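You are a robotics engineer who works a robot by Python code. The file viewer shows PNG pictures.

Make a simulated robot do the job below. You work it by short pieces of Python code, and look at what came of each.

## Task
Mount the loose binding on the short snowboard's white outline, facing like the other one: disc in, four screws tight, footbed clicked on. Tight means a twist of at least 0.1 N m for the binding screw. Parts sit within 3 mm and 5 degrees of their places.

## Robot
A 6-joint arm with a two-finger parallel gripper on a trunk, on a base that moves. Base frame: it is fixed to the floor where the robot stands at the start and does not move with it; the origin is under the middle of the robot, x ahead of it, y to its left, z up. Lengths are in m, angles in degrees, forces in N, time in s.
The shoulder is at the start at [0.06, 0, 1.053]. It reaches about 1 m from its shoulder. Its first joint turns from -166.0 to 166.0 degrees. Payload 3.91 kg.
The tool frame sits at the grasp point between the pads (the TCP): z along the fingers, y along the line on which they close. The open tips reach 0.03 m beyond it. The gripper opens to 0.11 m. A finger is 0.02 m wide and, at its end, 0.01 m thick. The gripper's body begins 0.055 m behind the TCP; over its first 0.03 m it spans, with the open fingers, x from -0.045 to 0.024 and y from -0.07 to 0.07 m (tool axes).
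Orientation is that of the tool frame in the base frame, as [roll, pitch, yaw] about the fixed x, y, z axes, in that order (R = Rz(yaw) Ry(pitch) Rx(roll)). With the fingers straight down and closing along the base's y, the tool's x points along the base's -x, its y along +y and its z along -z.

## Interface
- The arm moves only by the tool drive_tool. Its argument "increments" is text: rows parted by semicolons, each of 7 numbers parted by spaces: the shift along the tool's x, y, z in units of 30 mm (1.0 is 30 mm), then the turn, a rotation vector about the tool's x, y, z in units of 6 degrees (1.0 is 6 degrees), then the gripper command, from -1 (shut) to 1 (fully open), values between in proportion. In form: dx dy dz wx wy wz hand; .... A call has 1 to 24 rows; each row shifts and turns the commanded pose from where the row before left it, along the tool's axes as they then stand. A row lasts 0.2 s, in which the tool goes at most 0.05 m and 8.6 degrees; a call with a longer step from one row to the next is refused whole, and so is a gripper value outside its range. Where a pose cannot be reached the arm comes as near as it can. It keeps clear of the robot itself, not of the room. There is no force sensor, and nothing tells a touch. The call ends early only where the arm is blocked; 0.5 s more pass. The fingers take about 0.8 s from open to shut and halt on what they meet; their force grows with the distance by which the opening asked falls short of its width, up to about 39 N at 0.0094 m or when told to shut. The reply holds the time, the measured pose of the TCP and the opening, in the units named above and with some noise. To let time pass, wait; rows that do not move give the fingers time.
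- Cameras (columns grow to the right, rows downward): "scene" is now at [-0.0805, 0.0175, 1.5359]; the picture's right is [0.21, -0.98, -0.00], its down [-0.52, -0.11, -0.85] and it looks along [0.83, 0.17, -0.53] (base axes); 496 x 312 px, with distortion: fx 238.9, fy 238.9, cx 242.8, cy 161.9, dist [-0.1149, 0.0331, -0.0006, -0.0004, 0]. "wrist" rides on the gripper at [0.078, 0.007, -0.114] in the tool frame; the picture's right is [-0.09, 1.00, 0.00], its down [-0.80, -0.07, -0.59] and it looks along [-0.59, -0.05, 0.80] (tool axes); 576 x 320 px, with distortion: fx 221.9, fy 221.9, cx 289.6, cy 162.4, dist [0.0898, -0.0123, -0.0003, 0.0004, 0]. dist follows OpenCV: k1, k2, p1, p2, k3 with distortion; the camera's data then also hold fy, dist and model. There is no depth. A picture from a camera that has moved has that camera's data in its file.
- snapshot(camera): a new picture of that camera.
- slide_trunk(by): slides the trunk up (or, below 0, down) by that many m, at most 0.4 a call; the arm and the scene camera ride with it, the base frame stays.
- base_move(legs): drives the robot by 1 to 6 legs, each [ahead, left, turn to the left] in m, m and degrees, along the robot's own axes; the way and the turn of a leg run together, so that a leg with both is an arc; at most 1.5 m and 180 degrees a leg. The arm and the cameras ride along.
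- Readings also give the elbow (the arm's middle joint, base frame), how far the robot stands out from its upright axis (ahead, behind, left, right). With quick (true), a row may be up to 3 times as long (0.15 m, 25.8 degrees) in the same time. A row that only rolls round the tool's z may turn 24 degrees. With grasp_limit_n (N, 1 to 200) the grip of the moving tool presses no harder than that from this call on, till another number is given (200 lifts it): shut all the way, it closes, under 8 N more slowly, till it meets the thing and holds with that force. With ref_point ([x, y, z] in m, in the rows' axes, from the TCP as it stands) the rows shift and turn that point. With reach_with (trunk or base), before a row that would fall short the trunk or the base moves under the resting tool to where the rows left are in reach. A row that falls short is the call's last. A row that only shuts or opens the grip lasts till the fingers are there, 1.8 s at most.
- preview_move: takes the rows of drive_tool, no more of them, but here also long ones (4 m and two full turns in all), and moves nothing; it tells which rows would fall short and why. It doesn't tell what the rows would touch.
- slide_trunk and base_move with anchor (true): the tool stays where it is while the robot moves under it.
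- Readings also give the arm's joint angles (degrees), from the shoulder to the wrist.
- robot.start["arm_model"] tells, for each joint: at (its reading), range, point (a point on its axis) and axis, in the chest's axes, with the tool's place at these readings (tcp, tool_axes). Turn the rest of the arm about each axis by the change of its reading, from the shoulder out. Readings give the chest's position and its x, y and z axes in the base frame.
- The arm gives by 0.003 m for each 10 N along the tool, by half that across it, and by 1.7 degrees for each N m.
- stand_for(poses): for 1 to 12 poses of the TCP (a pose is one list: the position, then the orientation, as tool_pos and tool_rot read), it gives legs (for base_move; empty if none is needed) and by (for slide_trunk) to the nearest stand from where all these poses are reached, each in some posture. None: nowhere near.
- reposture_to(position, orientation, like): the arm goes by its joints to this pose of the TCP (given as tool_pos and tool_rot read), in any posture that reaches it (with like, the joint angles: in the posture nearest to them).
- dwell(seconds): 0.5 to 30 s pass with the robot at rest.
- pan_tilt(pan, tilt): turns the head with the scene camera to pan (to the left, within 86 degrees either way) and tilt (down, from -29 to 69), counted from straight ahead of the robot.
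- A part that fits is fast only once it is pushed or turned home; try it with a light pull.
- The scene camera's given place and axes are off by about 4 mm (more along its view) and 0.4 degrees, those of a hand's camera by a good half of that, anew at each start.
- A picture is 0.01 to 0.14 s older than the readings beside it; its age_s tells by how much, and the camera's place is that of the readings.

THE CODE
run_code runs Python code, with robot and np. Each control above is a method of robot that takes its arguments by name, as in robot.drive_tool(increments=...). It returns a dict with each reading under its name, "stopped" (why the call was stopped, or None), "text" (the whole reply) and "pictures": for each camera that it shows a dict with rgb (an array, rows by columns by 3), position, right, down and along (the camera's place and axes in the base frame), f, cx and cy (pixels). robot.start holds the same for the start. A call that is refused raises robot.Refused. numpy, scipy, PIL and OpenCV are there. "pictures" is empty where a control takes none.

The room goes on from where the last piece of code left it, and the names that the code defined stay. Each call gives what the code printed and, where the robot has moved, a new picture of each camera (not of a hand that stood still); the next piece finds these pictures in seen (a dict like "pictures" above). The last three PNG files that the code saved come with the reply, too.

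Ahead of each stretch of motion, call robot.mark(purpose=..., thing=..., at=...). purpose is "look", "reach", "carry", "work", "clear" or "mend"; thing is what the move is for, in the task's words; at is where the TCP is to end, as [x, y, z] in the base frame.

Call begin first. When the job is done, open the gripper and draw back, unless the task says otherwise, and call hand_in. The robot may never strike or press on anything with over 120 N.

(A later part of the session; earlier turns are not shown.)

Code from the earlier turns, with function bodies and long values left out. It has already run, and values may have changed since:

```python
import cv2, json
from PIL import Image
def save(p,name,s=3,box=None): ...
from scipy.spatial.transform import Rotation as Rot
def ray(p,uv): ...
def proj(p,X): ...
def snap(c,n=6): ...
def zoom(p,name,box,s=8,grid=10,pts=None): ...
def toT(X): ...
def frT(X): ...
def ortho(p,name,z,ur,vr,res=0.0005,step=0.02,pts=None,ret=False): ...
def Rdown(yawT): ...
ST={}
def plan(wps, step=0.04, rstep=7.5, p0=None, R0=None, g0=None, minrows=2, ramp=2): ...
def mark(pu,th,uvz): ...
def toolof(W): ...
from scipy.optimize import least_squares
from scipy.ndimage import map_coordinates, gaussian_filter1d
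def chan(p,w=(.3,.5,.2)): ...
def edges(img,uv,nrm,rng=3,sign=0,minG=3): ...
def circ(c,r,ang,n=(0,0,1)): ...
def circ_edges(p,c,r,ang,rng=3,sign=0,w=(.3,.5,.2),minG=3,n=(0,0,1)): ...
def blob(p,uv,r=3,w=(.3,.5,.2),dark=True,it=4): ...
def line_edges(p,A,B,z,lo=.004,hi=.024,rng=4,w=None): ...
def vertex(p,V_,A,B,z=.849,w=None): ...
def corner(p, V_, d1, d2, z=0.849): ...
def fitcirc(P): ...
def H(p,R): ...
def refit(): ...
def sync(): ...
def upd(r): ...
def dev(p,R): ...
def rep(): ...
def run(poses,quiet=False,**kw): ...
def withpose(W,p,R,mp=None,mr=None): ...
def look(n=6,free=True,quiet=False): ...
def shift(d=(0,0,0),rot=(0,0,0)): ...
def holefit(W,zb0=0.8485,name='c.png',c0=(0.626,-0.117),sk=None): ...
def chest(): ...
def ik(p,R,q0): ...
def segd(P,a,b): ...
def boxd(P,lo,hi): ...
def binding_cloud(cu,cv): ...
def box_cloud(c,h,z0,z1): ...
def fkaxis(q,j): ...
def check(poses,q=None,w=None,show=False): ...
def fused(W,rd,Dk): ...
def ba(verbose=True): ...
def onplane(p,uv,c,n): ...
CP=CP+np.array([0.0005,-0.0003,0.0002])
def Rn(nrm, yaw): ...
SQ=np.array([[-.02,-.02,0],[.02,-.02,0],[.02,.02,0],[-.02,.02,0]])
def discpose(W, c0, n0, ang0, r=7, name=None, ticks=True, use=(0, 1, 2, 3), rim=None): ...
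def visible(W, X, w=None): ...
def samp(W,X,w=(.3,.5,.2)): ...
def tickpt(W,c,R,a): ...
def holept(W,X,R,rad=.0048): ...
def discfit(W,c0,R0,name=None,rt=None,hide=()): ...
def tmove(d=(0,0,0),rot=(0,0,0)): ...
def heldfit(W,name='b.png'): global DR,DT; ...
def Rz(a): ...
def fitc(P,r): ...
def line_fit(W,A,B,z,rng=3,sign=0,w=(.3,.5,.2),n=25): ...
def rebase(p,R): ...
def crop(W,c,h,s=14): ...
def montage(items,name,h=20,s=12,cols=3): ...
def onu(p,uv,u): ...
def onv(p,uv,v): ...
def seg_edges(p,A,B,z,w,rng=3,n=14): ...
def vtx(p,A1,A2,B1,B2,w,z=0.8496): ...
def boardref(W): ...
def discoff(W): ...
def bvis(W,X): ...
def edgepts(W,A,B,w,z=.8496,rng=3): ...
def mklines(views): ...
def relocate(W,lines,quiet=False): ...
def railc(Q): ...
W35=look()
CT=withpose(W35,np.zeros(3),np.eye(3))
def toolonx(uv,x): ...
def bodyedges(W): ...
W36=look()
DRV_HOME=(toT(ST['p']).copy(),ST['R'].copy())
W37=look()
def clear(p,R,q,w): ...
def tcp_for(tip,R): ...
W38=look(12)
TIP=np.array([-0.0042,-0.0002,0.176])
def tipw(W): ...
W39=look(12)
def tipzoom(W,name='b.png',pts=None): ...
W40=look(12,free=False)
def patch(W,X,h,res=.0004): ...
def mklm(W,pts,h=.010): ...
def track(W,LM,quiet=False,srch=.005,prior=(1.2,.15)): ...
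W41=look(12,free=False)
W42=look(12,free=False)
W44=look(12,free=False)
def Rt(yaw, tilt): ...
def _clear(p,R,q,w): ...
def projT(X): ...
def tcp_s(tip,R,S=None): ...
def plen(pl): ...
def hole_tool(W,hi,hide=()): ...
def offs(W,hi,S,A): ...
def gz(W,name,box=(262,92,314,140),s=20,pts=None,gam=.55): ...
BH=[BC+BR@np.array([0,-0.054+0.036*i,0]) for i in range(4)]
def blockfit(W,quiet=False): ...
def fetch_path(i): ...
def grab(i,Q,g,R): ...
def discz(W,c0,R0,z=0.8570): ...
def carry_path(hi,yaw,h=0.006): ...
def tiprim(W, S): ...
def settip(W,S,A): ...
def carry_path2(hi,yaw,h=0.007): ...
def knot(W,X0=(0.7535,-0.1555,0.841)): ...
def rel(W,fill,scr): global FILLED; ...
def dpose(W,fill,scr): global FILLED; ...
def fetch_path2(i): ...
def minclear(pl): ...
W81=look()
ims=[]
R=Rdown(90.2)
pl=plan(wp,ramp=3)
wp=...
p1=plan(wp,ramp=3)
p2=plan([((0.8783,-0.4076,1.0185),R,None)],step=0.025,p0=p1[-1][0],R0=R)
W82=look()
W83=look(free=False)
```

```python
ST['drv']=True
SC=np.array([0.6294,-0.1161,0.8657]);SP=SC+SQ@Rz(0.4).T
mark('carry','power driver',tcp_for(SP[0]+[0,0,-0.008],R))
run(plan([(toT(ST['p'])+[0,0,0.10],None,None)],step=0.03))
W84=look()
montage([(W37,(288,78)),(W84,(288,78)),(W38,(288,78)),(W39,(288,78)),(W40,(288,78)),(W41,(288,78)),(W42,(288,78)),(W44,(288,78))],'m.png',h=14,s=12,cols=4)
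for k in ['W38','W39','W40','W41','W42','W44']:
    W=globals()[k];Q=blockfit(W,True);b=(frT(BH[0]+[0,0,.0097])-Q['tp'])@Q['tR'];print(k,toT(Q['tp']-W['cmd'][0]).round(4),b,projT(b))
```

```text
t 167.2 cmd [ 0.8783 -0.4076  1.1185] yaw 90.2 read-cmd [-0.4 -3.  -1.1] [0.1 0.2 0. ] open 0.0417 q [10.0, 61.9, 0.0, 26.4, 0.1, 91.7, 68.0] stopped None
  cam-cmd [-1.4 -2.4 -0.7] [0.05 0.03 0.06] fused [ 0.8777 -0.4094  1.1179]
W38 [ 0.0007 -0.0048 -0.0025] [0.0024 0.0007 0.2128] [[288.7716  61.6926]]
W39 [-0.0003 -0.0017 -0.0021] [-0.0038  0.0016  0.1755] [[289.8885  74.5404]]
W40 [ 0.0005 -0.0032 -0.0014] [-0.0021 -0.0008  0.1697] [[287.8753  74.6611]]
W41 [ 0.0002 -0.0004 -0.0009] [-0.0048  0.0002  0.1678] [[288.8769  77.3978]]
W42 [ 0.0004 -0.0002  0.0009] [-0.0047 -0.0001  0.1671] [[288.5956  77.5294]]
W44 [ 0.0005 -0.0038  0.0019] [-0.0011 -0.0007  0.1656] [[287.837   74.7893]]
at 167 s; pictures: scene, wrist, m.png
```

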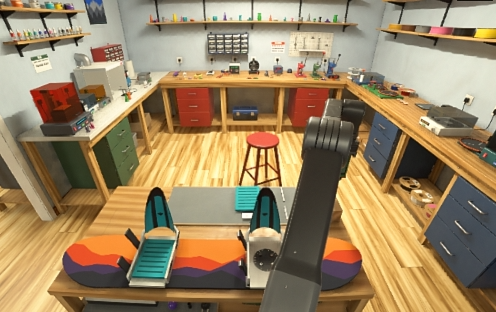

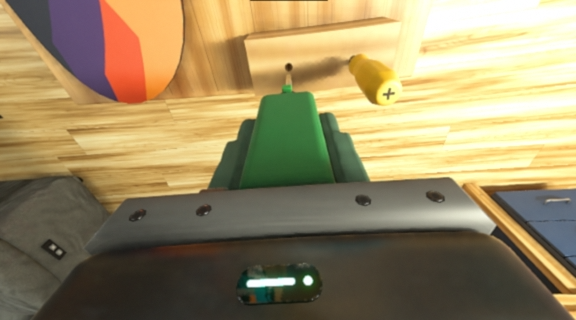

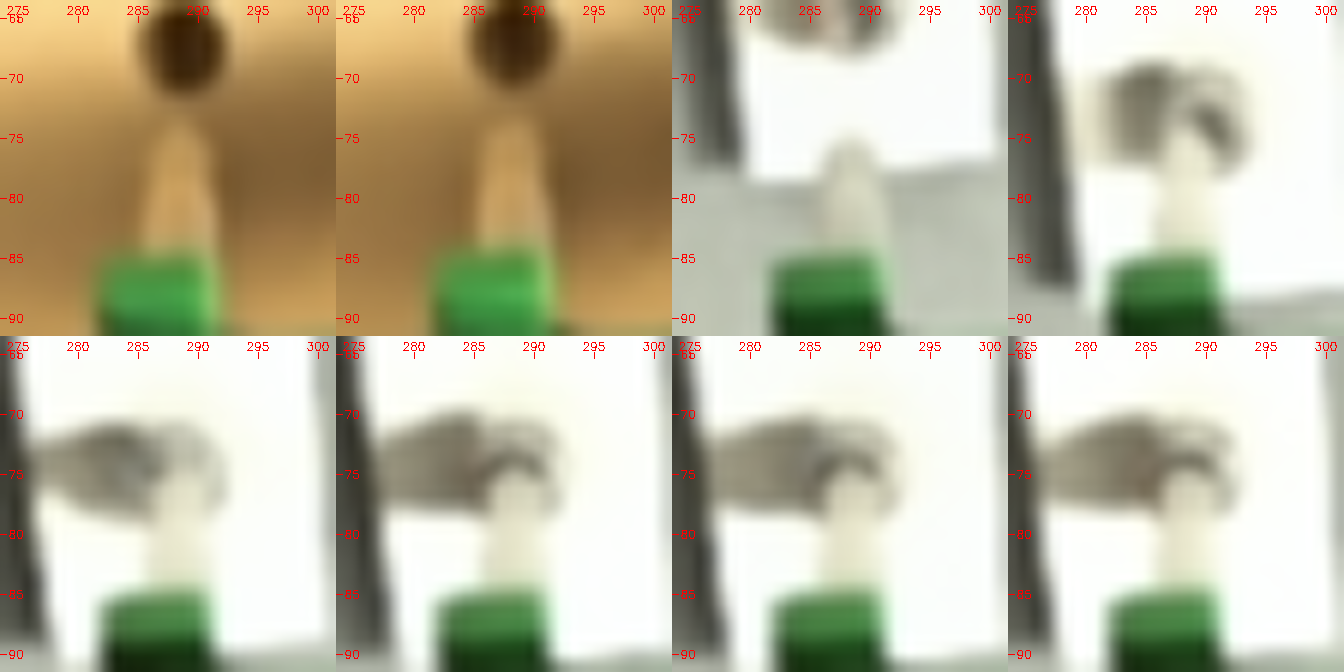

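```python
r_=ray(CT,np.array([[288.6,74.7]])).reshape(3);HEADT=CP+r_*((0.170-CP[2])/r_[2]);print(HEADT)
SP=np.array([0.6294,-0.1161,0.8642])+SQ@Rz(0.4).T
def tcp_h(X,R): return np.array(X)-toT(R@HEADT)
R=Rdown(90.2);hv=tcp_h(SP[0]+[0,0.0006,0.014],R)
wp=[((0.868,-0.402,1.14),R,None),((0.79,-0.335,1.17),R,None),((0.665,-0.21,1.168),R,None),((hv[0]+.004,hv[1]-.004,1.11),R,None),(hv,R,None)]
pl=plan(wp,ramp=3);check(pl);print(hv,len(pl))
m,q7=minclear(pl[1:]);print(m)
if m>0.015:
    run(pl);W85=look()
    save(W85,'w.png',2)
    gz(W85,'z1.png',(255,10,345,100),11,proj(W85,frT(SP)),.7)
```

```text
[-0.0023  0.0001  0.17  ]
clearance {'bind': ('drv', 0.022, 8), 'other': ('cam', 0.285, 13), 'green': ('-', 9.0, 0), 'yellow': ('drv', 0.068, 0)} end q [-13.9  24.6   0.  106.8  -0.   48.5  91.9]
[ 0.6094 -0.1333  1.0482] 14
0.022
t 170.9 cmd [ 0.6094 -0.1333  1.0482] yaw 90.2 read-cmd [ 0.1 -0.5 -0.9] [0.1 0.2 0. ] open 0.0417 q [-13.9, 24.8, 0.0, 106.5, 0.1, 48.8, 91.9] stopped None
  cam-cmd [-0.9 -0.1  0.4] [-0.01  0.23 -0.07] fused [ 0.6092 -0.1336  1.048 ]
at 171 s; pictures: scene, wrist, w.png, z1.png
```

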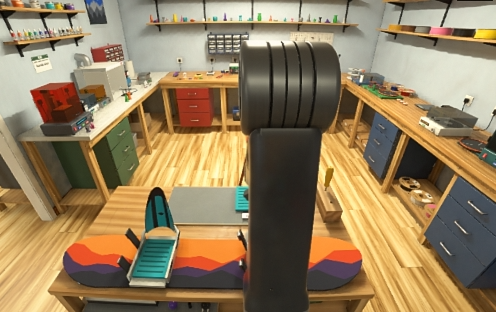

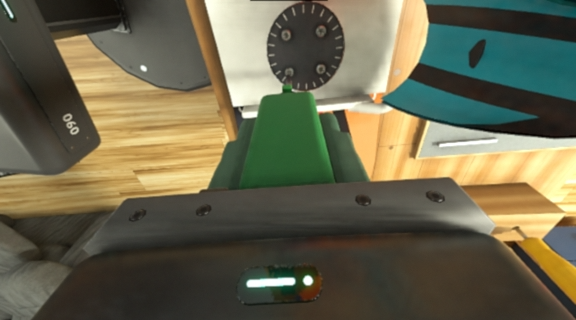

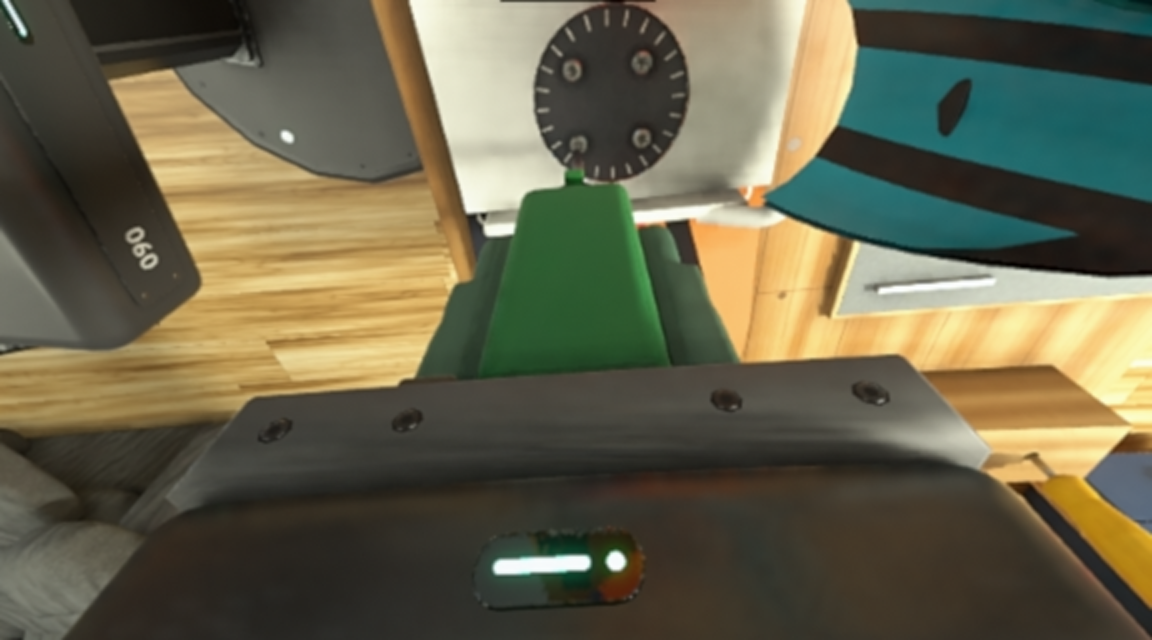

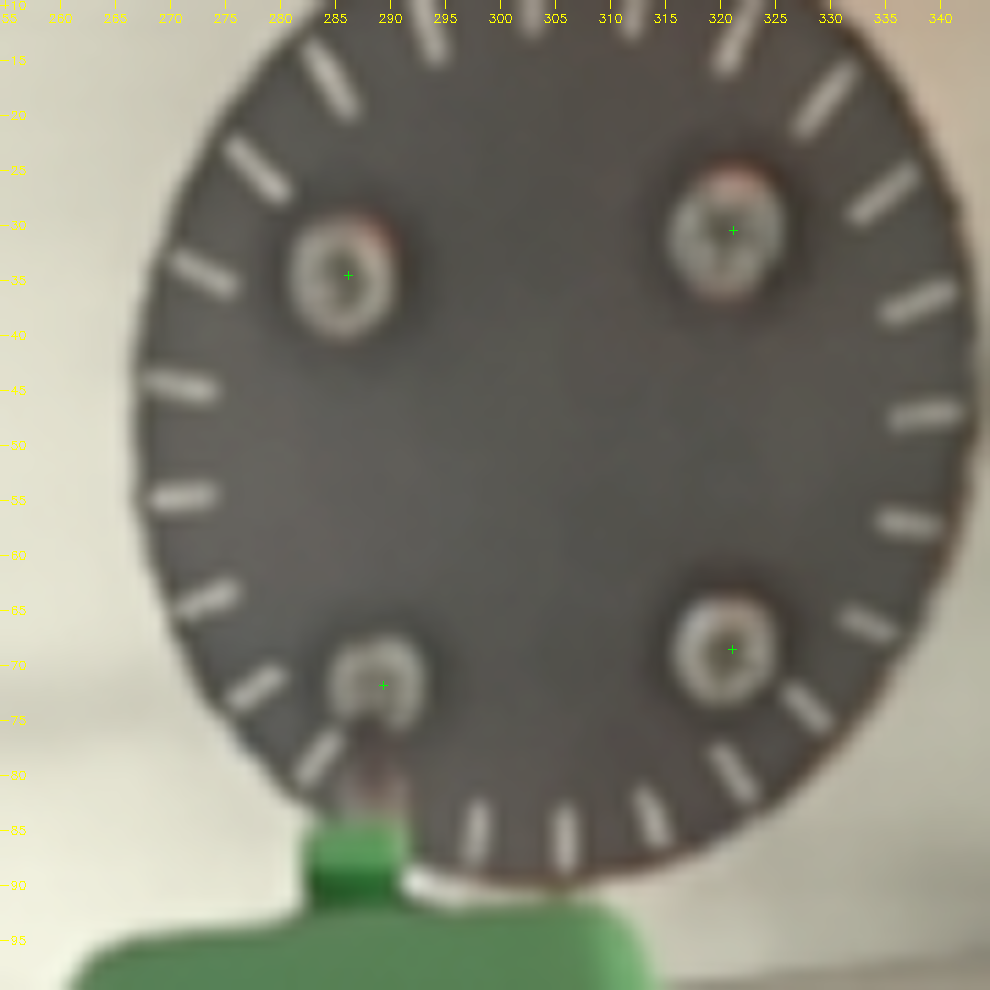

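```python
DCc=np.array([0.6307,-0.1160,0.8567])
HH=[0.0075]*4
def drv_mask(uv):
    x,y=uv[:,0],uv[:,1]
    return ~(((y>68)&(x>281)&(x<296))|((y>80)&(x>278)&(x<296))|((y>88)&(x>252)&(x<320))|((y>108)&(x>230)&(x<345)))&(y>6)&(y<150)
def dview(W,quiet=False,zs=0.8):
    an=np.radians(np.r_[0:360:15]);U_=np.c_[np.cos(an),np.sin(an),0*an]*.0415;Q=W;a=0.4
    for it in range(3):
        R_=Rz(a);X=DCc+U_@R_.T;uv0=proj(Q,frT(X));mt=drv_mask(uv0)
        for k in range(4): mt&=np.linalg.norm(uv0-proj(Q,frT([SP[k][0],SP[k][1],.8567+HH[k]]))[0],axis=1)>9.5
        uv=np.array([tickpt(Q,DCc,R_,x) for x in an[mt]]);ok=~np.isnan(uv[:,0]);uv=uv[ok];M=U_[mt][ok]
        mk=lambda x:withpose(W,W['tp']+frT(x[:3]*1e-3),W['tR'])
        s=least_squares(lambda x:np.r_[(proj(mk(x),frT(DCc+M@Rz(x[3]).T))-uv).ravel()/.15,x[:2]/3,x[2]/zs],[0,0,0,a],loss='cauchy');Q=mk(s.x);a=s.x[3]
    if not quiet: print('  dview n',len(uv),'med',np.round(np.median(np.abs(s.fun[:-3]))*.15,2),'x',np.round(s.x,2),'tcp',toT(Q['tp']),'tcp-cmd',np.round(toT(Q['tp']-W['cmd'][0])*1e3,1))
    return Q
def headfit(Q,k,h=None):
    h=HH[k] if h is None else h
    X=np.array([SP[k][0],SP[k][1],.8567+h]);an=np.radians(np.r_[0:360:12]);U=np.c_[np.cos(an),np.sin(an),0*an];t=np.linspace(.003,.0085,56)
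    for it in range(3):
        m=drv_mask(proj(Q,frT(X+U*.0058)))|((proj(Q,frT(X+U*.0058))[:,1]<74.5))
        if m.sum()<8: return np.array([np.nan]*2)
        P=X+t[None,:,None]*U[m][:,None,:];v=np.log(samp(Q,P)+10);gr=-np.gradient(gaussian_filter1d(v,3,axis=1),axis=1);r=t[gr.argmax(1)]
        E=X+r[:,None]*U[m]
        s=least_squares(lambda x:(np.linalg.norm(E[:,:2]-x,axis=1)-.0059)*1e3,X[:2],loss='cauchy',f_scale=.3);X=np.r_[s.x,X[2]]
    return np.round((X-SP[k])[:2]*1e3,2)
Q=dview(W85)
print([headfit(Q,k) for k in range(4)])
def derr(Q,k): return np.array([SP[k][0],SP[k][1],.8567+HH[k]])-toT(Q['tp']+Q['tR']@HEADT)
print(derr(Q,0)*1e3)
Q81=dview(W81);print([headfit(Q81,k) for k in range(4)])
```

```text
dview n 21 med 0.08 x [ 0.79  0.2  -0.39  0.44] tcp [ 0.6099 -0.1334  1.0476] tcp-cmd [ 0.5 -0.  -0.6]
[array([ 0.25, -0.21]), array([-0.18,  0.28]), array([0.01, 0.05]), array([0.21, 0.58])]
[  0.0606  -0.6698 -13.4374]
  dview n 16 med 0.11 x [-0.06 -0.05 -0.13  0.53] tcp [ 0.6165 -0.1221  0.957 ] tcp-cmd [-0.8 -0.7 -0.7]
[array([nan, nan]), array([-0.11,  0.5 ]), array([-0.23,  0.05]), array([-0.03,  0.55])]
at 171 s; pictures: none, as the robot has not moved
```

```python
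e=derr(Q,0)
p,R_=shift(e+[0,0,0.003])
mark('work','binding screw',p+[0,0,-0.012])
run(plan([(p,R_,None)],step=0.005))
W86=look();Q=dview(W86);e=derr(Q,0);print(e*1e3,headfit(Q,0))
gz(W86,'z1.png',(265,50,335,100),14,None,.7)
```

```text
t 172.2 cmd [ 0.6095 -0.134   1.0378] yaw 90.2 read-cmd [-1.3 -1.9 -1.8] [0.1 0.2 0. ] open 0.0417 q [-13.6, 26.1, 0.0, 107.2, 0.1, 46.8, 91.6] stopped None
  cam-cmd [-1.4 -0.3 -0.4] [0.03 0.16 0.07] fused [ 0.6086 -0.1347  1.037 ]
  dview n 21 med 0.07 x [ 0.62 -0.66 -0.83  0.51] tcp [ 0.6092 -0.1354  1.0362] tcp-cmd [-0.3 -1.4 -1.6]
[ 0.6953  1.3103 -1.9959] [ 0.22 -0.27]
at 172 s; pictures: scene, wrist, z1.png
```

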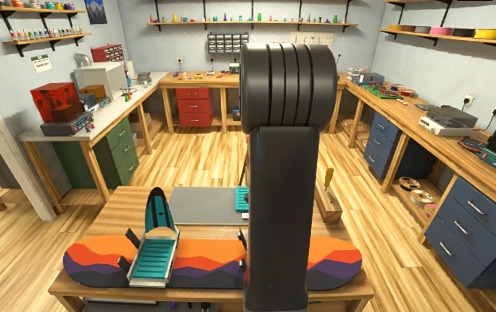

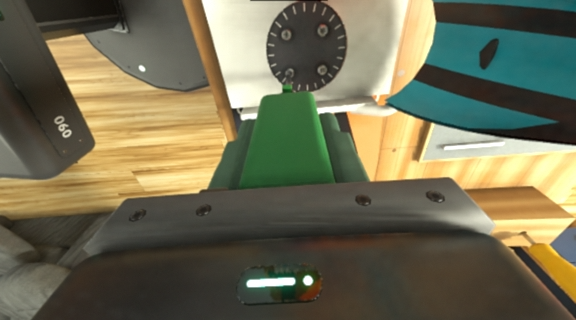

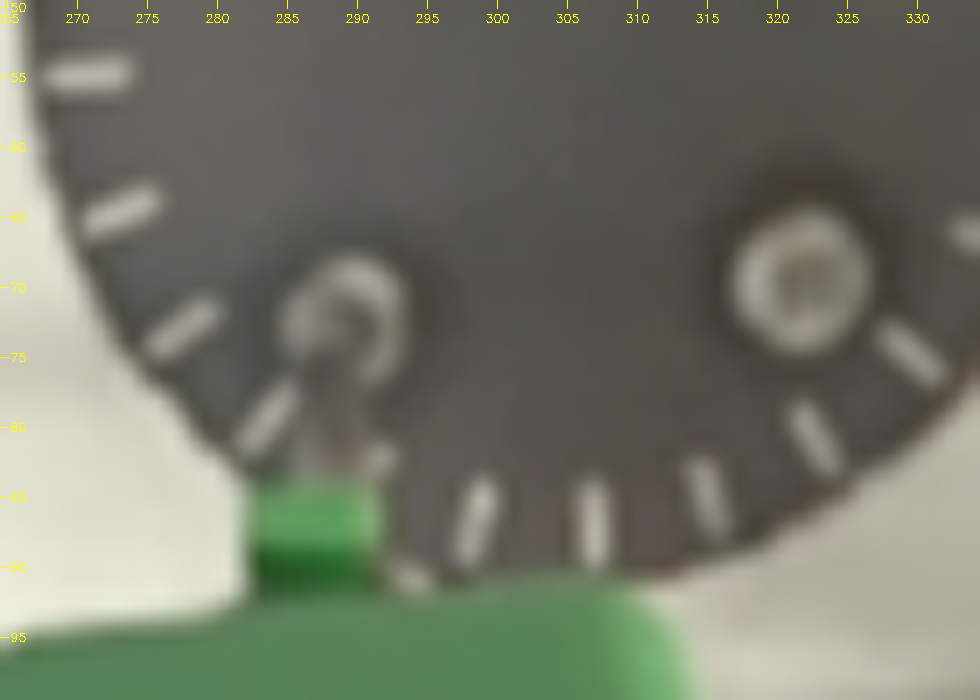

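```python
p,R_=shift([0.0006,0.0011,-0.0008])
p2,_=shift([0.0006,0.0012,-0.0032])
run(plan([(p,R_,None),(p2,R_,None)],step=0.0015,ramp=1))
W87=look(3,free=False);Q=dview(W87);e=derr(Q,0);print(e*1e3,headfit(Q,0))
gz(W87,'z1.png',(265,50,335,100),14,None,.7)
```

```text
t 173.2 cmd [ 0.6101 -0.1328  1.0346] yaw 90.2 read-cmd [-1.1 -0.8 -0.1] [-0.   0.1  0. ] open 0.0417 q [-13.9, 26.5, 0.0, 107.3, 0.0, 46.2, 91.9] stopped None
  cam-cmd [-1.  -0.9 -0.4] [-0.02  0.03 -0.02] fused [ 0.609  -0.1337  1.0343]
  dview n 19 med 0.11 x [ 0.84 -0.04  0.13  0.48] tcp [ 0.6099 -0.1337  1.0345] tcp-cmd [-0.2 -0.9 -0.1]
[-0.2988 -0.19   -0.2573] [ 0.31 -0.43]
at 173 s; pictures: scene, wrist, z1.png
```

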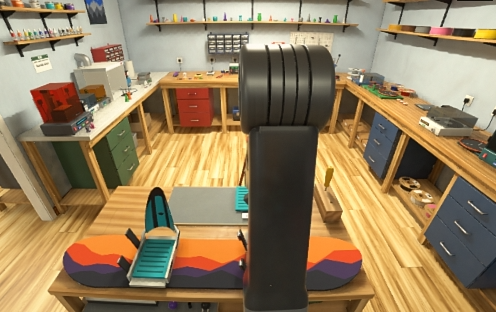

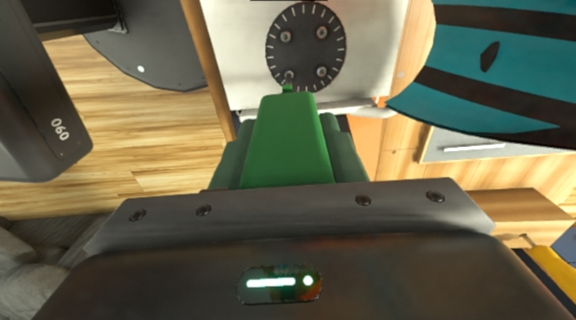

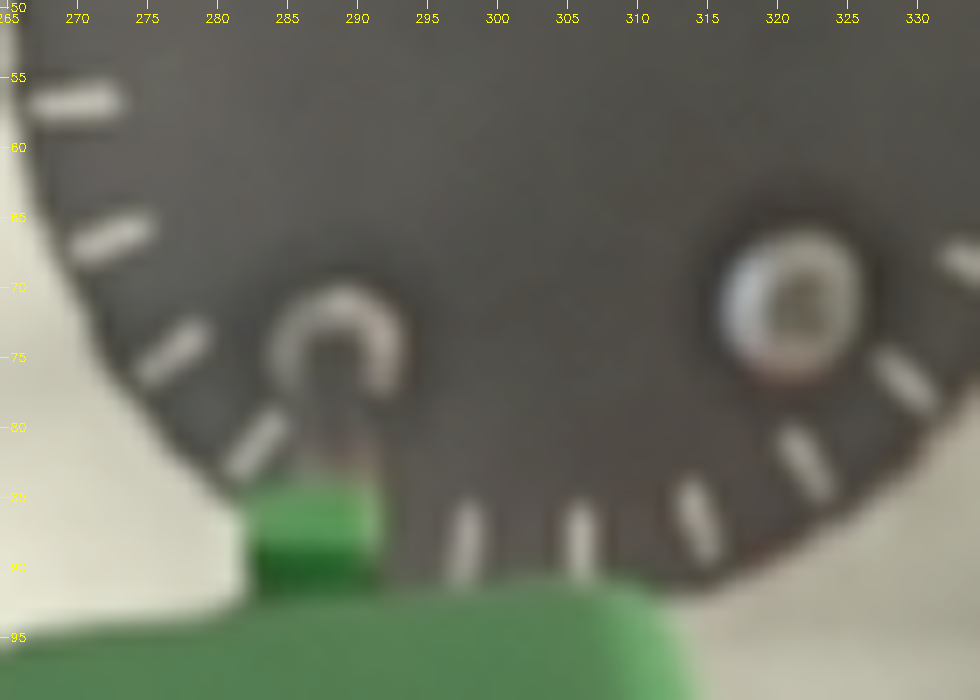

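```python
Z0=toT(ST['p'])[2]
p,R_=shift([0,0,-0.0055])
r=run(plan([(p,R_,None)],step=0.0015,ramp=1))
W88=look(2,free=False);Q=dview(W88,zs=1.5);e=derr(Q,0);print(e*1e3,headfit(Q,0))
gz(W88,'z1.png',(265,50,335,100),14,None,.7)
print(r['text'])
```

```text
t 174.2 cmd [ 0.6101 -0.1328  1.0291] yaw 90.2 read-cmd [-0.8 -0.9  3.6] [ 0. -0.  0.] open 0.0417 q [-13.9, 26.7, 0.0, 107.3, 0.0, 46.0, 91.8] stopped None
  cam-cmd [-0.6 -0.6  3.7] [-0.03 -0.14  0.01] fused [ 0.6094 -0.1336  1.0327]
  dview n 19 med 0.09 x [ 0.19 -0.1   0.53  0.33] tcp [ 0.6096 -0.1337  1.0332] tcp-cmd [-0.5 -0.9  4.2]
[-0.4466 -0.2031  0.9607] [ 0.29 -0.22]
clock: 174.2
tool_pos: [0.6238, -0.0052, 1.0327]
tool_rot: [180.0, 0.0, 102.1]
opening: 0.0417
joint angles: [-13.9, 26.7, 0.0, 107.3, 0.0, 46.0, 91.8]
elbow: [0.3898, 0.0042, 1.5224]
joints allow a turn about the tool's z of: [80.0, -260.0]
trunk travel left (down, up): [-0.532, 0.008]
robot x, y, heading: [0.1841, -0.0314, 0.3]
stands out: [0.498, 0.28, 0.28, 0.28]
chest position: [0.1861, -0.0318, 1.1172]
chest axes: [[1.0, 0.0014, -0.0002], [-0.0014, 1.0, -0.0002], [0.0002, 0.0002, 1.0]]
head pan, tilt: [11.9, 32.2]
at 175 s; pictures: scene, wrist, z1.png
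```

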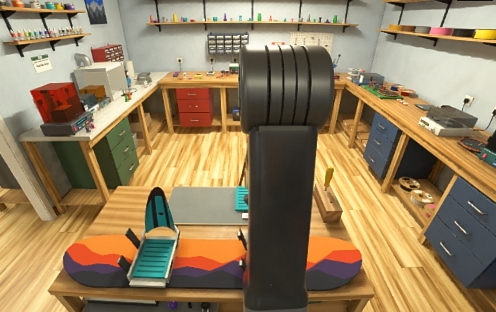

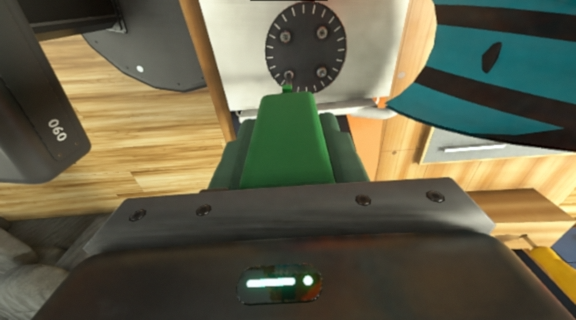

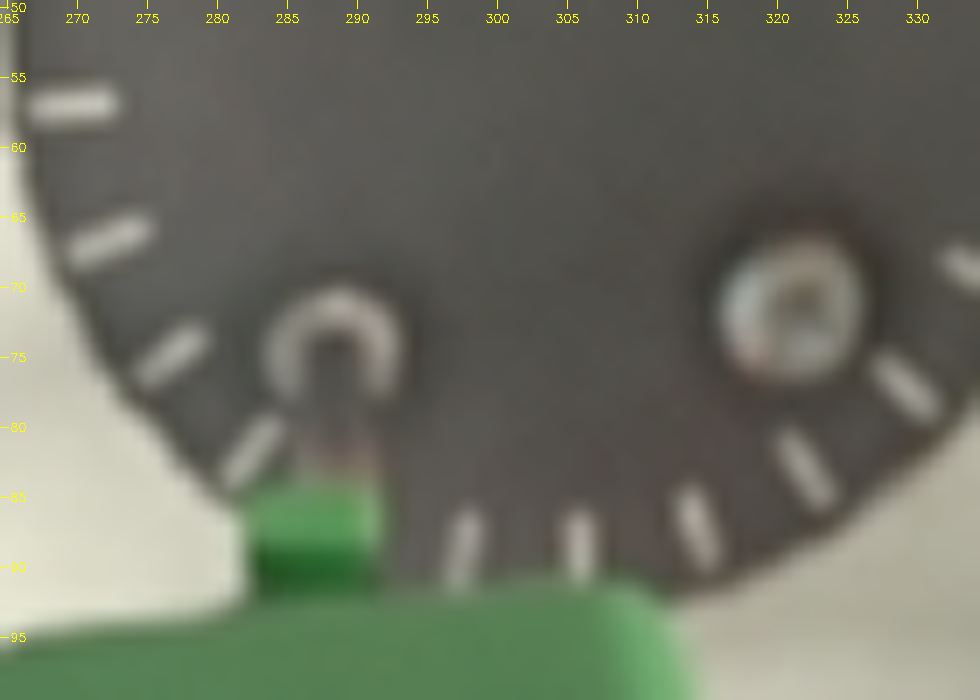

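```python
def watch(n):
    out=[]
    for i in range(n):
        r=robot.snapshot(camera='wrist');W=r['pictures']['wrist'];out.append(W);cp,cR=toolof(W)
        print({k:r[k] for k in r if k in('clock',)},np.round(toT(cp-ST['p'])*1e3,1),np.round(toT(np.degrees(Rot.from_matrix(cR@ST['R'].T).as_rotvec())),2))
    return out
o=watch(4)
montage([(W,(288,78)) for W in o],'m.png',h=14,s=12,cols=4)
```

```text
{} [-0.9 -0.6  0.6] [-0.01 -0.08  0.11]
{} [-1.  -0.6  0.5] [-0.01 -0.09  0.1 ]
{} [-1.  -0.6  0.4] [-0.02 -0.09  0.1 ]
{} [-1.  -0.6  0.3] [-0.01 -0.09  0.11]
at 180 s; pictures: m.png
```

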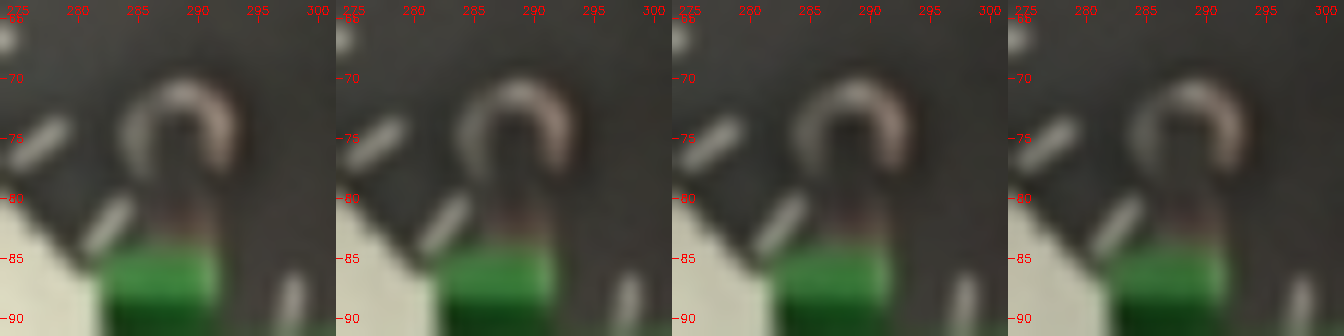

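```python
p,R_=shift([0,0,-0.006])
r=run(plan([(p,R_,None)],step=0.0015,ramp=1))
o=watch(5)
montage([(W,(288,78)) for W in o],'m.png',h=14,s=10,cols=5)
```

```text
t 181.7 cmd [ 0.6101 -0.1328  1.0231] yaw 90.2 read-cmd [-0.9 -0.8  4.9] [-0.1 -0.1  1.3] open 0.0417 q [-13.9, 27.2, 0.0, 107.5, -0.1, 45.3, 90.6] stopped None
{} [-1.  -0.6  6.5] [-0.06 -0.12  1.44]
{} [-1.  -0.6  6.5] [-0.06 -0.12  1.44]
{} [-1.  -0.6  6.5] [-0.06 -0.12  1.44]
{} [-1.  -0.6  6.5] [-0.06 -0.12  1.44]
{} [-1.  -0.6  6.5] [-0.06 -0.12  1.44]
at 182 s; pictures: scene, wrist, m.png
```

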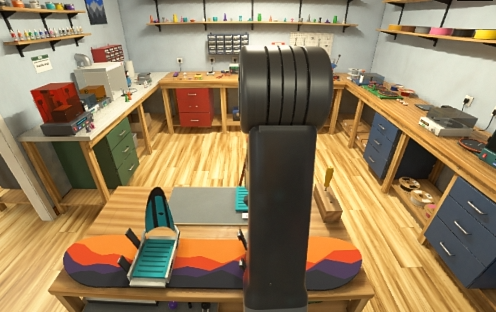

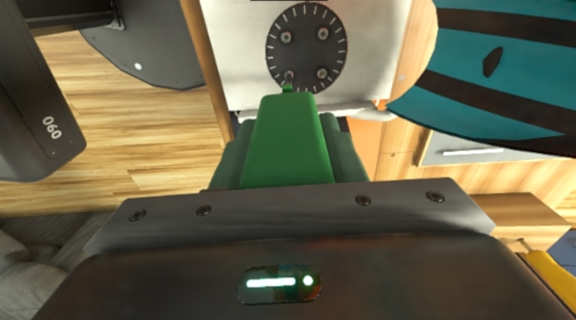

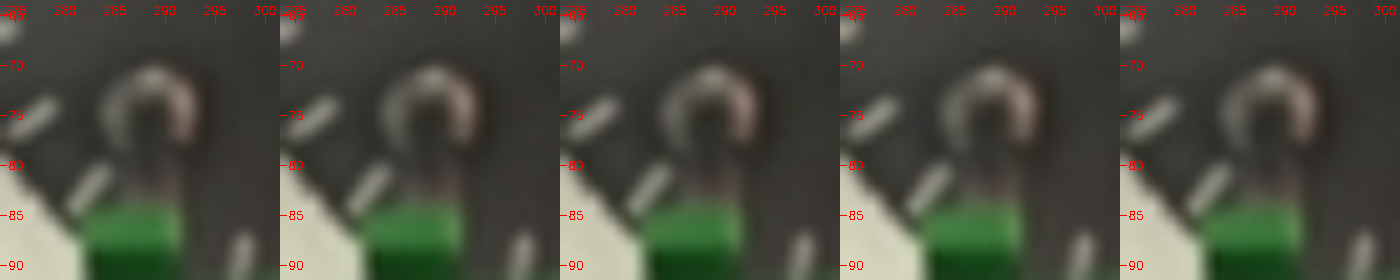

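```python
HH[0]=0.0030
OFFD=np.array([0.0004,0.0008,0.0])
def next_screw(k):
    c=toT(ST['p']);hv=tcp_h(SP[k]+[0,0,0.0045],R)+OFFD
    mark('work','binding screw',hv+[0,0,-0.014])
    pl=plan([((c[0],c[1],1.042),R,None),((c[0]*.75+hv[0]*.25,c[1]*.75+hv[1]*.25,1.050),R,None),((c[0]*.15+hv[0]*.85,c[1]*.15+hv[1]*.85,1.048),R,None),(hv,R,None)],step=0.014)
    check(pl);run(pl)
    W=look();Q=dview(W);e=derr(Q,k);print('err',np.round(e*1e3,2),[headfit(Q,j) for j in range(4)])
    gz(W,'z1.png',(245,20,345,125),10,None,.7)
    return W,Q,e
W89,Q,e=next_screw(2)
```

```text
clearance {'bind': ('drv', 0.034, 6), 'other': ('cam', 0.249, 6), 'green': ('-', 9.0, 0), 'yellow': ('body', 0.371, 6)} end q [-19.2  29.8   0.  100.7   0.1  49.5  97.1]
t 183.6 cmd [ 0.6495 -0.0929  1.0387] yaw 90.2 read-cmd [-0.5 -0.3 -1.9] [ 0.1  0.1 -0.2] open 0.0417 q [-19.2, 29.6, 0.0, 101.0, 0.1, 49.5, 97.1] stopped None
  cam-cmd [ 0.4 -0.1 -0.4] [0.06 0.12 0.07] fused [ 0.6495 -0.093   1.0379]
  dview n 15 med 0.11 x [ 1.71 -0.85 -0.33  0.18] tcp [ 0.6512 -0.0938  1.0376] tcp-cmd [ 1.7 -1.  -1.1]
err [-1.78 -0.04 -3.39] [array([nan, nan]), array([nan, nan]), array([-0.01, -0.19]), array([0.17, 0.39])]
at 184 s; pictures: scene, wrist, z1.png
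```

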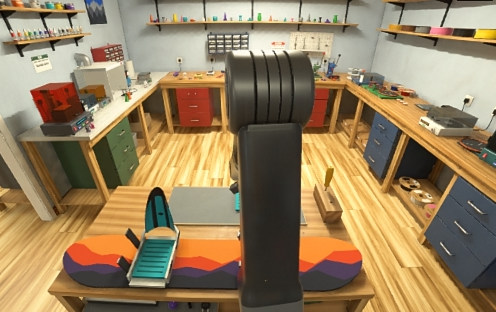

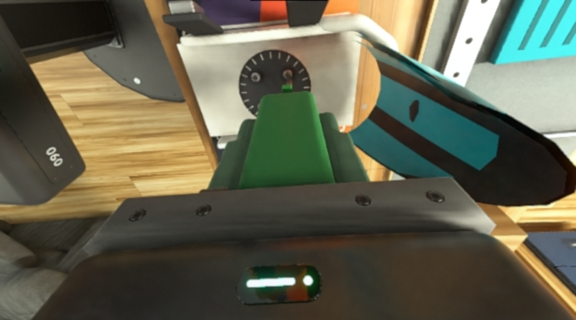

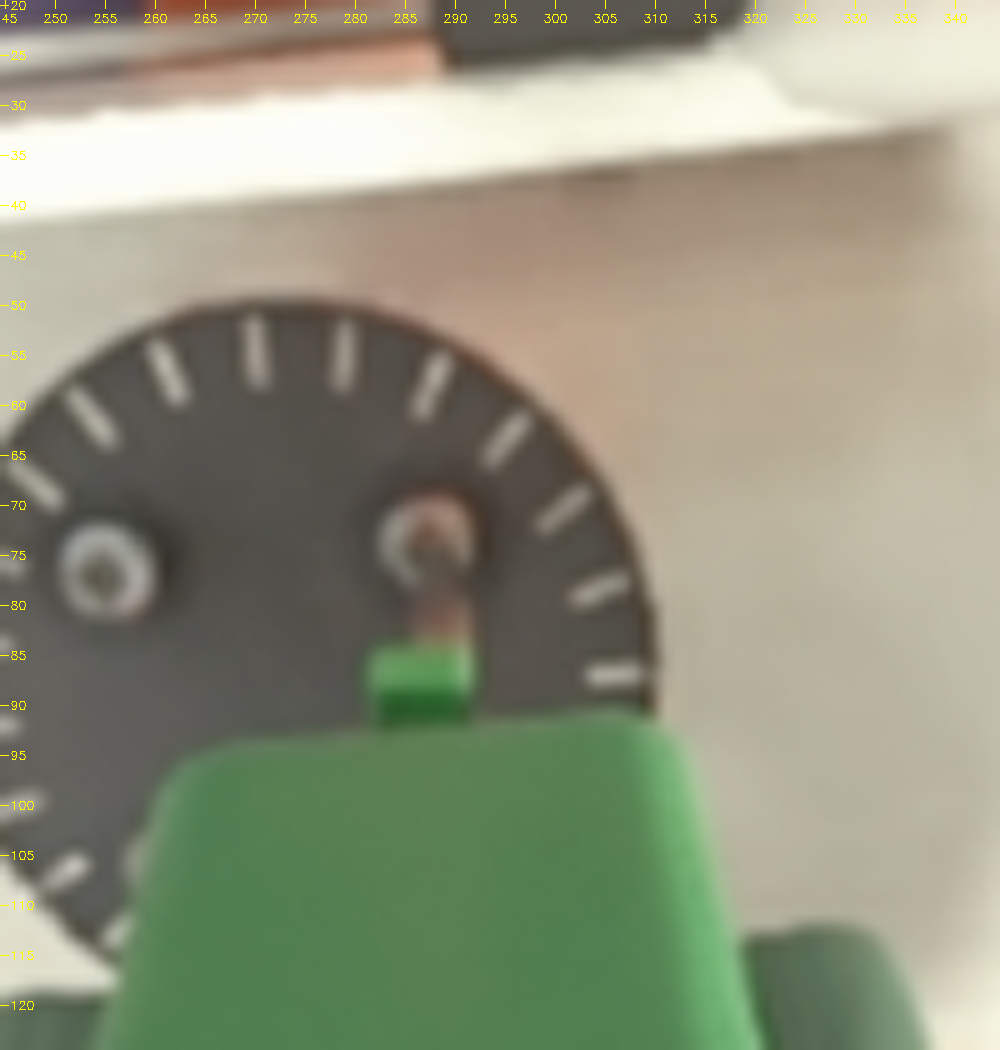

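```python
def seat(k,e):
    p,R_=shift([e[0]*.9,e[1]*.9,min(0,e[2]+0.0022)])
    p2,_=shift([e[0]*.9,e[1]*.9,e[2]-0.0003])
    run(plan([(p,R_,None),(p2,R_,None)],step=0.0018,ramp=1))
    W=look(3,free=False);Q=dview(W);e=derr(Q,k);print('err',np.round(e*1e3,2),headfit(Q,k))
    gz(W,'z1.png',(255,45,325,100),14,None,.7)
    return W,Q,e
W90,Q,e=seat(2,e)
```

```text
t 184.5 cmd [ 0.6479 -0.0929  1.035 ] yaw 90.2 read-cmd [-0.5 -1.9  0.1] [ 0.2  0.1 -0.1] open 0.0417 q [-19.1, 29.9, 0.0, 101.3, 0.3, 48.9, 97.0] stopped None
  cam-cmd [-0.5  0.4  0.4] [ 0.11  0.09 -0.04] fused [ 0.6474 -0.0937  1.0353]
  dview n 15 med 0.11 x [ 2.51 -0.56 -0.16  0.15] tcp [ 0.6499 -0.0942  1.0351] tcp-cmd [ 2.  -1.3  0.1]
err [-0.52  0.14 -0.88] [ 0.21 -0.16]
at 185 s; pictures: scene, wrist, z1.png
```

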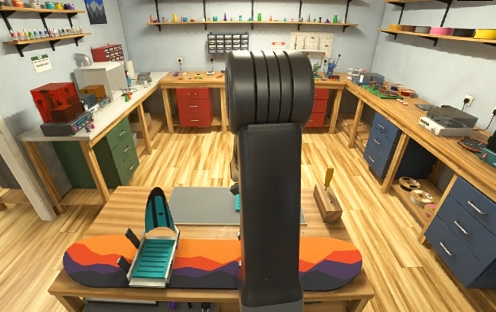

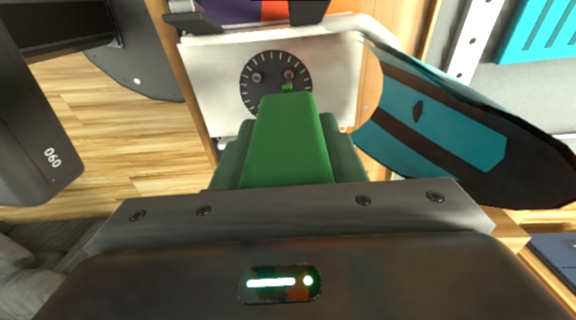

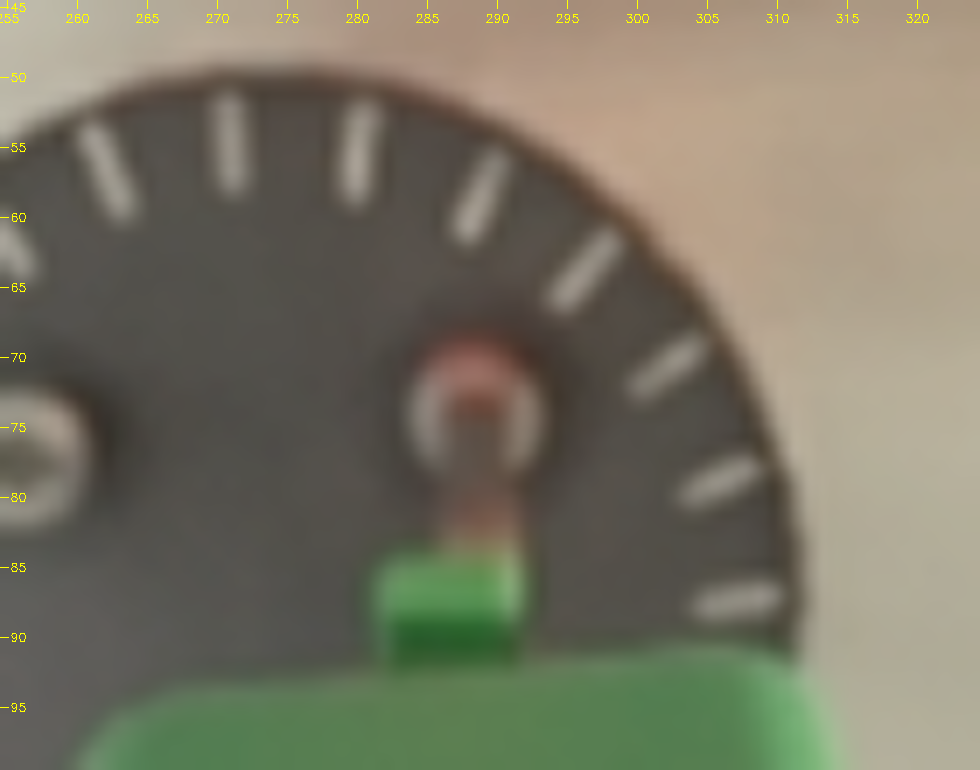

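```python
def drive(zend=1.0231):
    c=toT(ST['p']);zs=list(np.linspace(c[2],1.0290,5)[1:])+list(np.linspace(1.0290,zend,11)[1:])+[zend]*4
    r=run([(frT([c[0],c[1],z]),ST['R'].copy(),-1.0) for z in zs])
    return watch(3)
o=drive()
montage([(W,(288,78)) for W in o],'m.png',h=14,s=10,cols=3)
```

```text
t 188.2 cmd [ 0.6479 -0.0929  1.0231] yaw 90.2 read-cmd [ 0.5 -0.5  6.1] [ 0.1 -0.2  1.2] open 0.0417 q [-19.3, 30.5, 0.0, 101.7, 0.1, 47.7, 96.0] stopped None
{} [-1.7  0.5  6.1] [0.07 0.04 1.37]
{} [-1.7  0.5  6.1] [0.07 0.04 1.37]
{} [-1.7  0.5  6.1] [0.07 0.04 1.37]
at 188 s; pictures: scene, wrist, m.png
```

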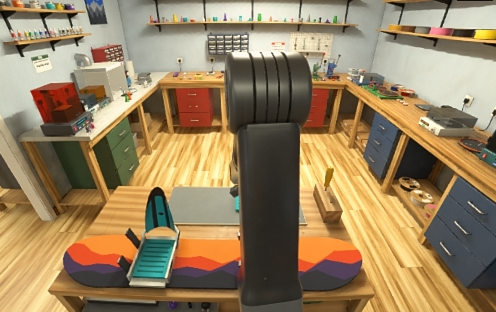

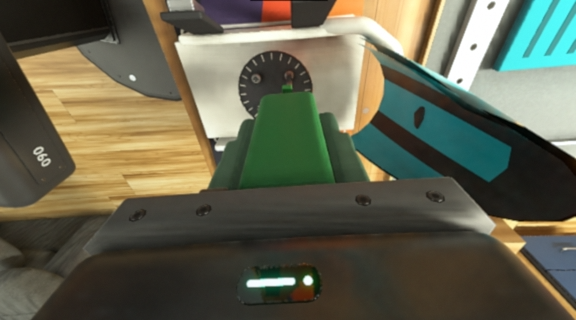

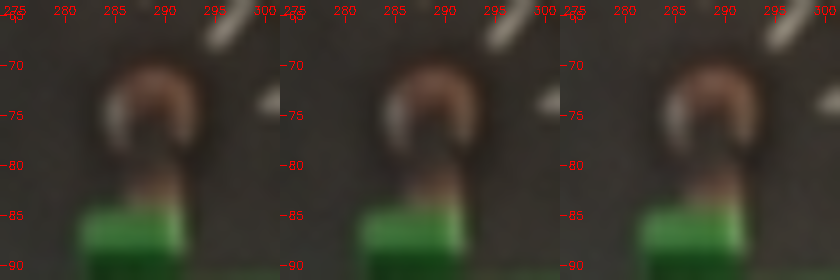

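```python
HH[2]=0.0030
OFFD=np.array([-0.0004,0.0008,0.0])
W91,Q,e=next_screw(1)
```

```text
clearance {'bind': ('drv', 0.034, 0), 'other': ('cam', 0.244, 0), 'green': ('-', 9.0, 0), 'yellow': ('body', 0.344, 5)} end q [-13.5  30.    0.  100.3   0.1  49.7  91.4]
t 189.9 cmd [ 0.649  -0.1329  1.0387] yaw 90.2 read-cmd [ 0.4 -0.4 -0.6] [0.1 0.1 0.1] open 0.0417 q [-13.6, 29.9, 0.0, 100.5, 0.1, 49.7, 91.5] stopped None
  cam-cmd [ 0.2 -1.6 -0.9] [0.03 0.11 0.06] fused [ 0.6492 -0.1335  1.0382]
  dview n 18 med 1.91 x [-0.9   0.29 -0.29 -1.6 ] tcp [ 0.6483 -0.1332  1.0379] tcp-cmd [-0.7 -0.4 -0.8]
err [ 1.4  -0.57 -3.71] [array([-1.77,  5.96]), array([3.46, 5.13]), array([ 0.95, -1.58]), array([1.74, 2.85])]
at 190 s; pictures: scene, wrist, z1.png
```

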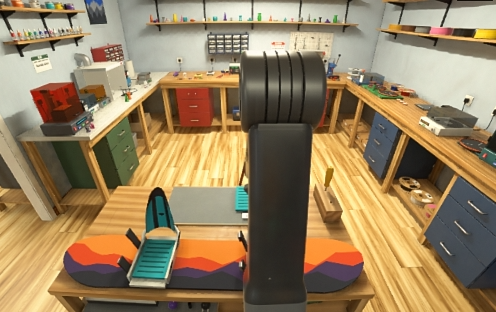

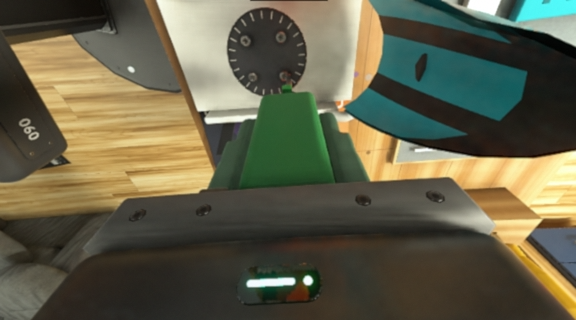

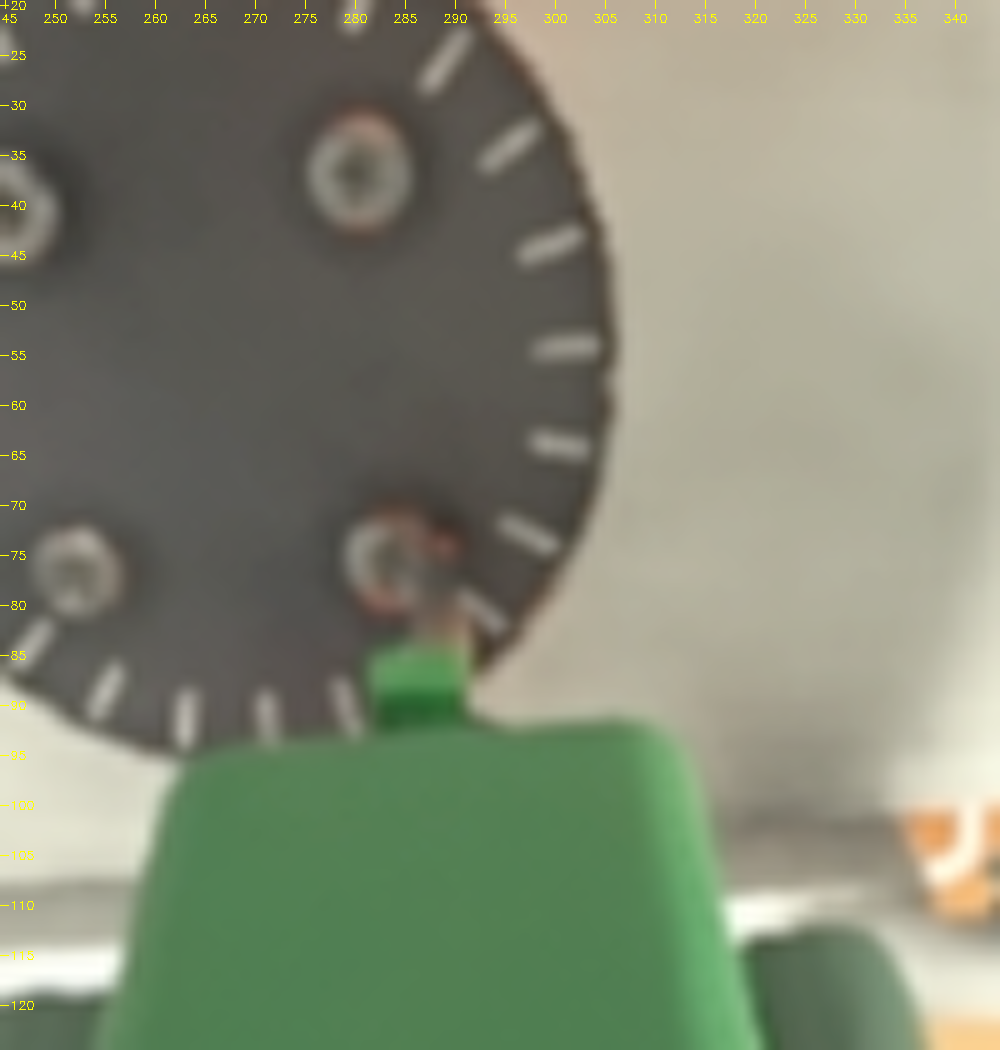

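```python
save(W91,'w.png',2)
ims=[]
for k in ['W85','W88','W89','W91']:
    im=ortho(globals()[k],None,0.8496,(0.47,0.80),(-0.27,0.02),0.0006,0.04).copy();cv2.putText(im,k,(380,520),0,.6,(255,0,0),2);ims.append(im)
Image.fromarray(np.vstack([np.hstack(ims[:2]),np.hstack(ims[2:])])).save('o.png')
S1=snap('scene')
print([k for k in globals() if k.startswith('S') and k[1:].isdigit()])
zoom(S1,'s.png',(40,170,400,312),4,20)
```

```text
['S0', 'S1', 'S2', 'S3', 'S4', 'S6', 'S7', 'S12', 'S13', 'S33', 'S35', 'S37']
at 190 s; pictures: w.png, o.png, s.png
```

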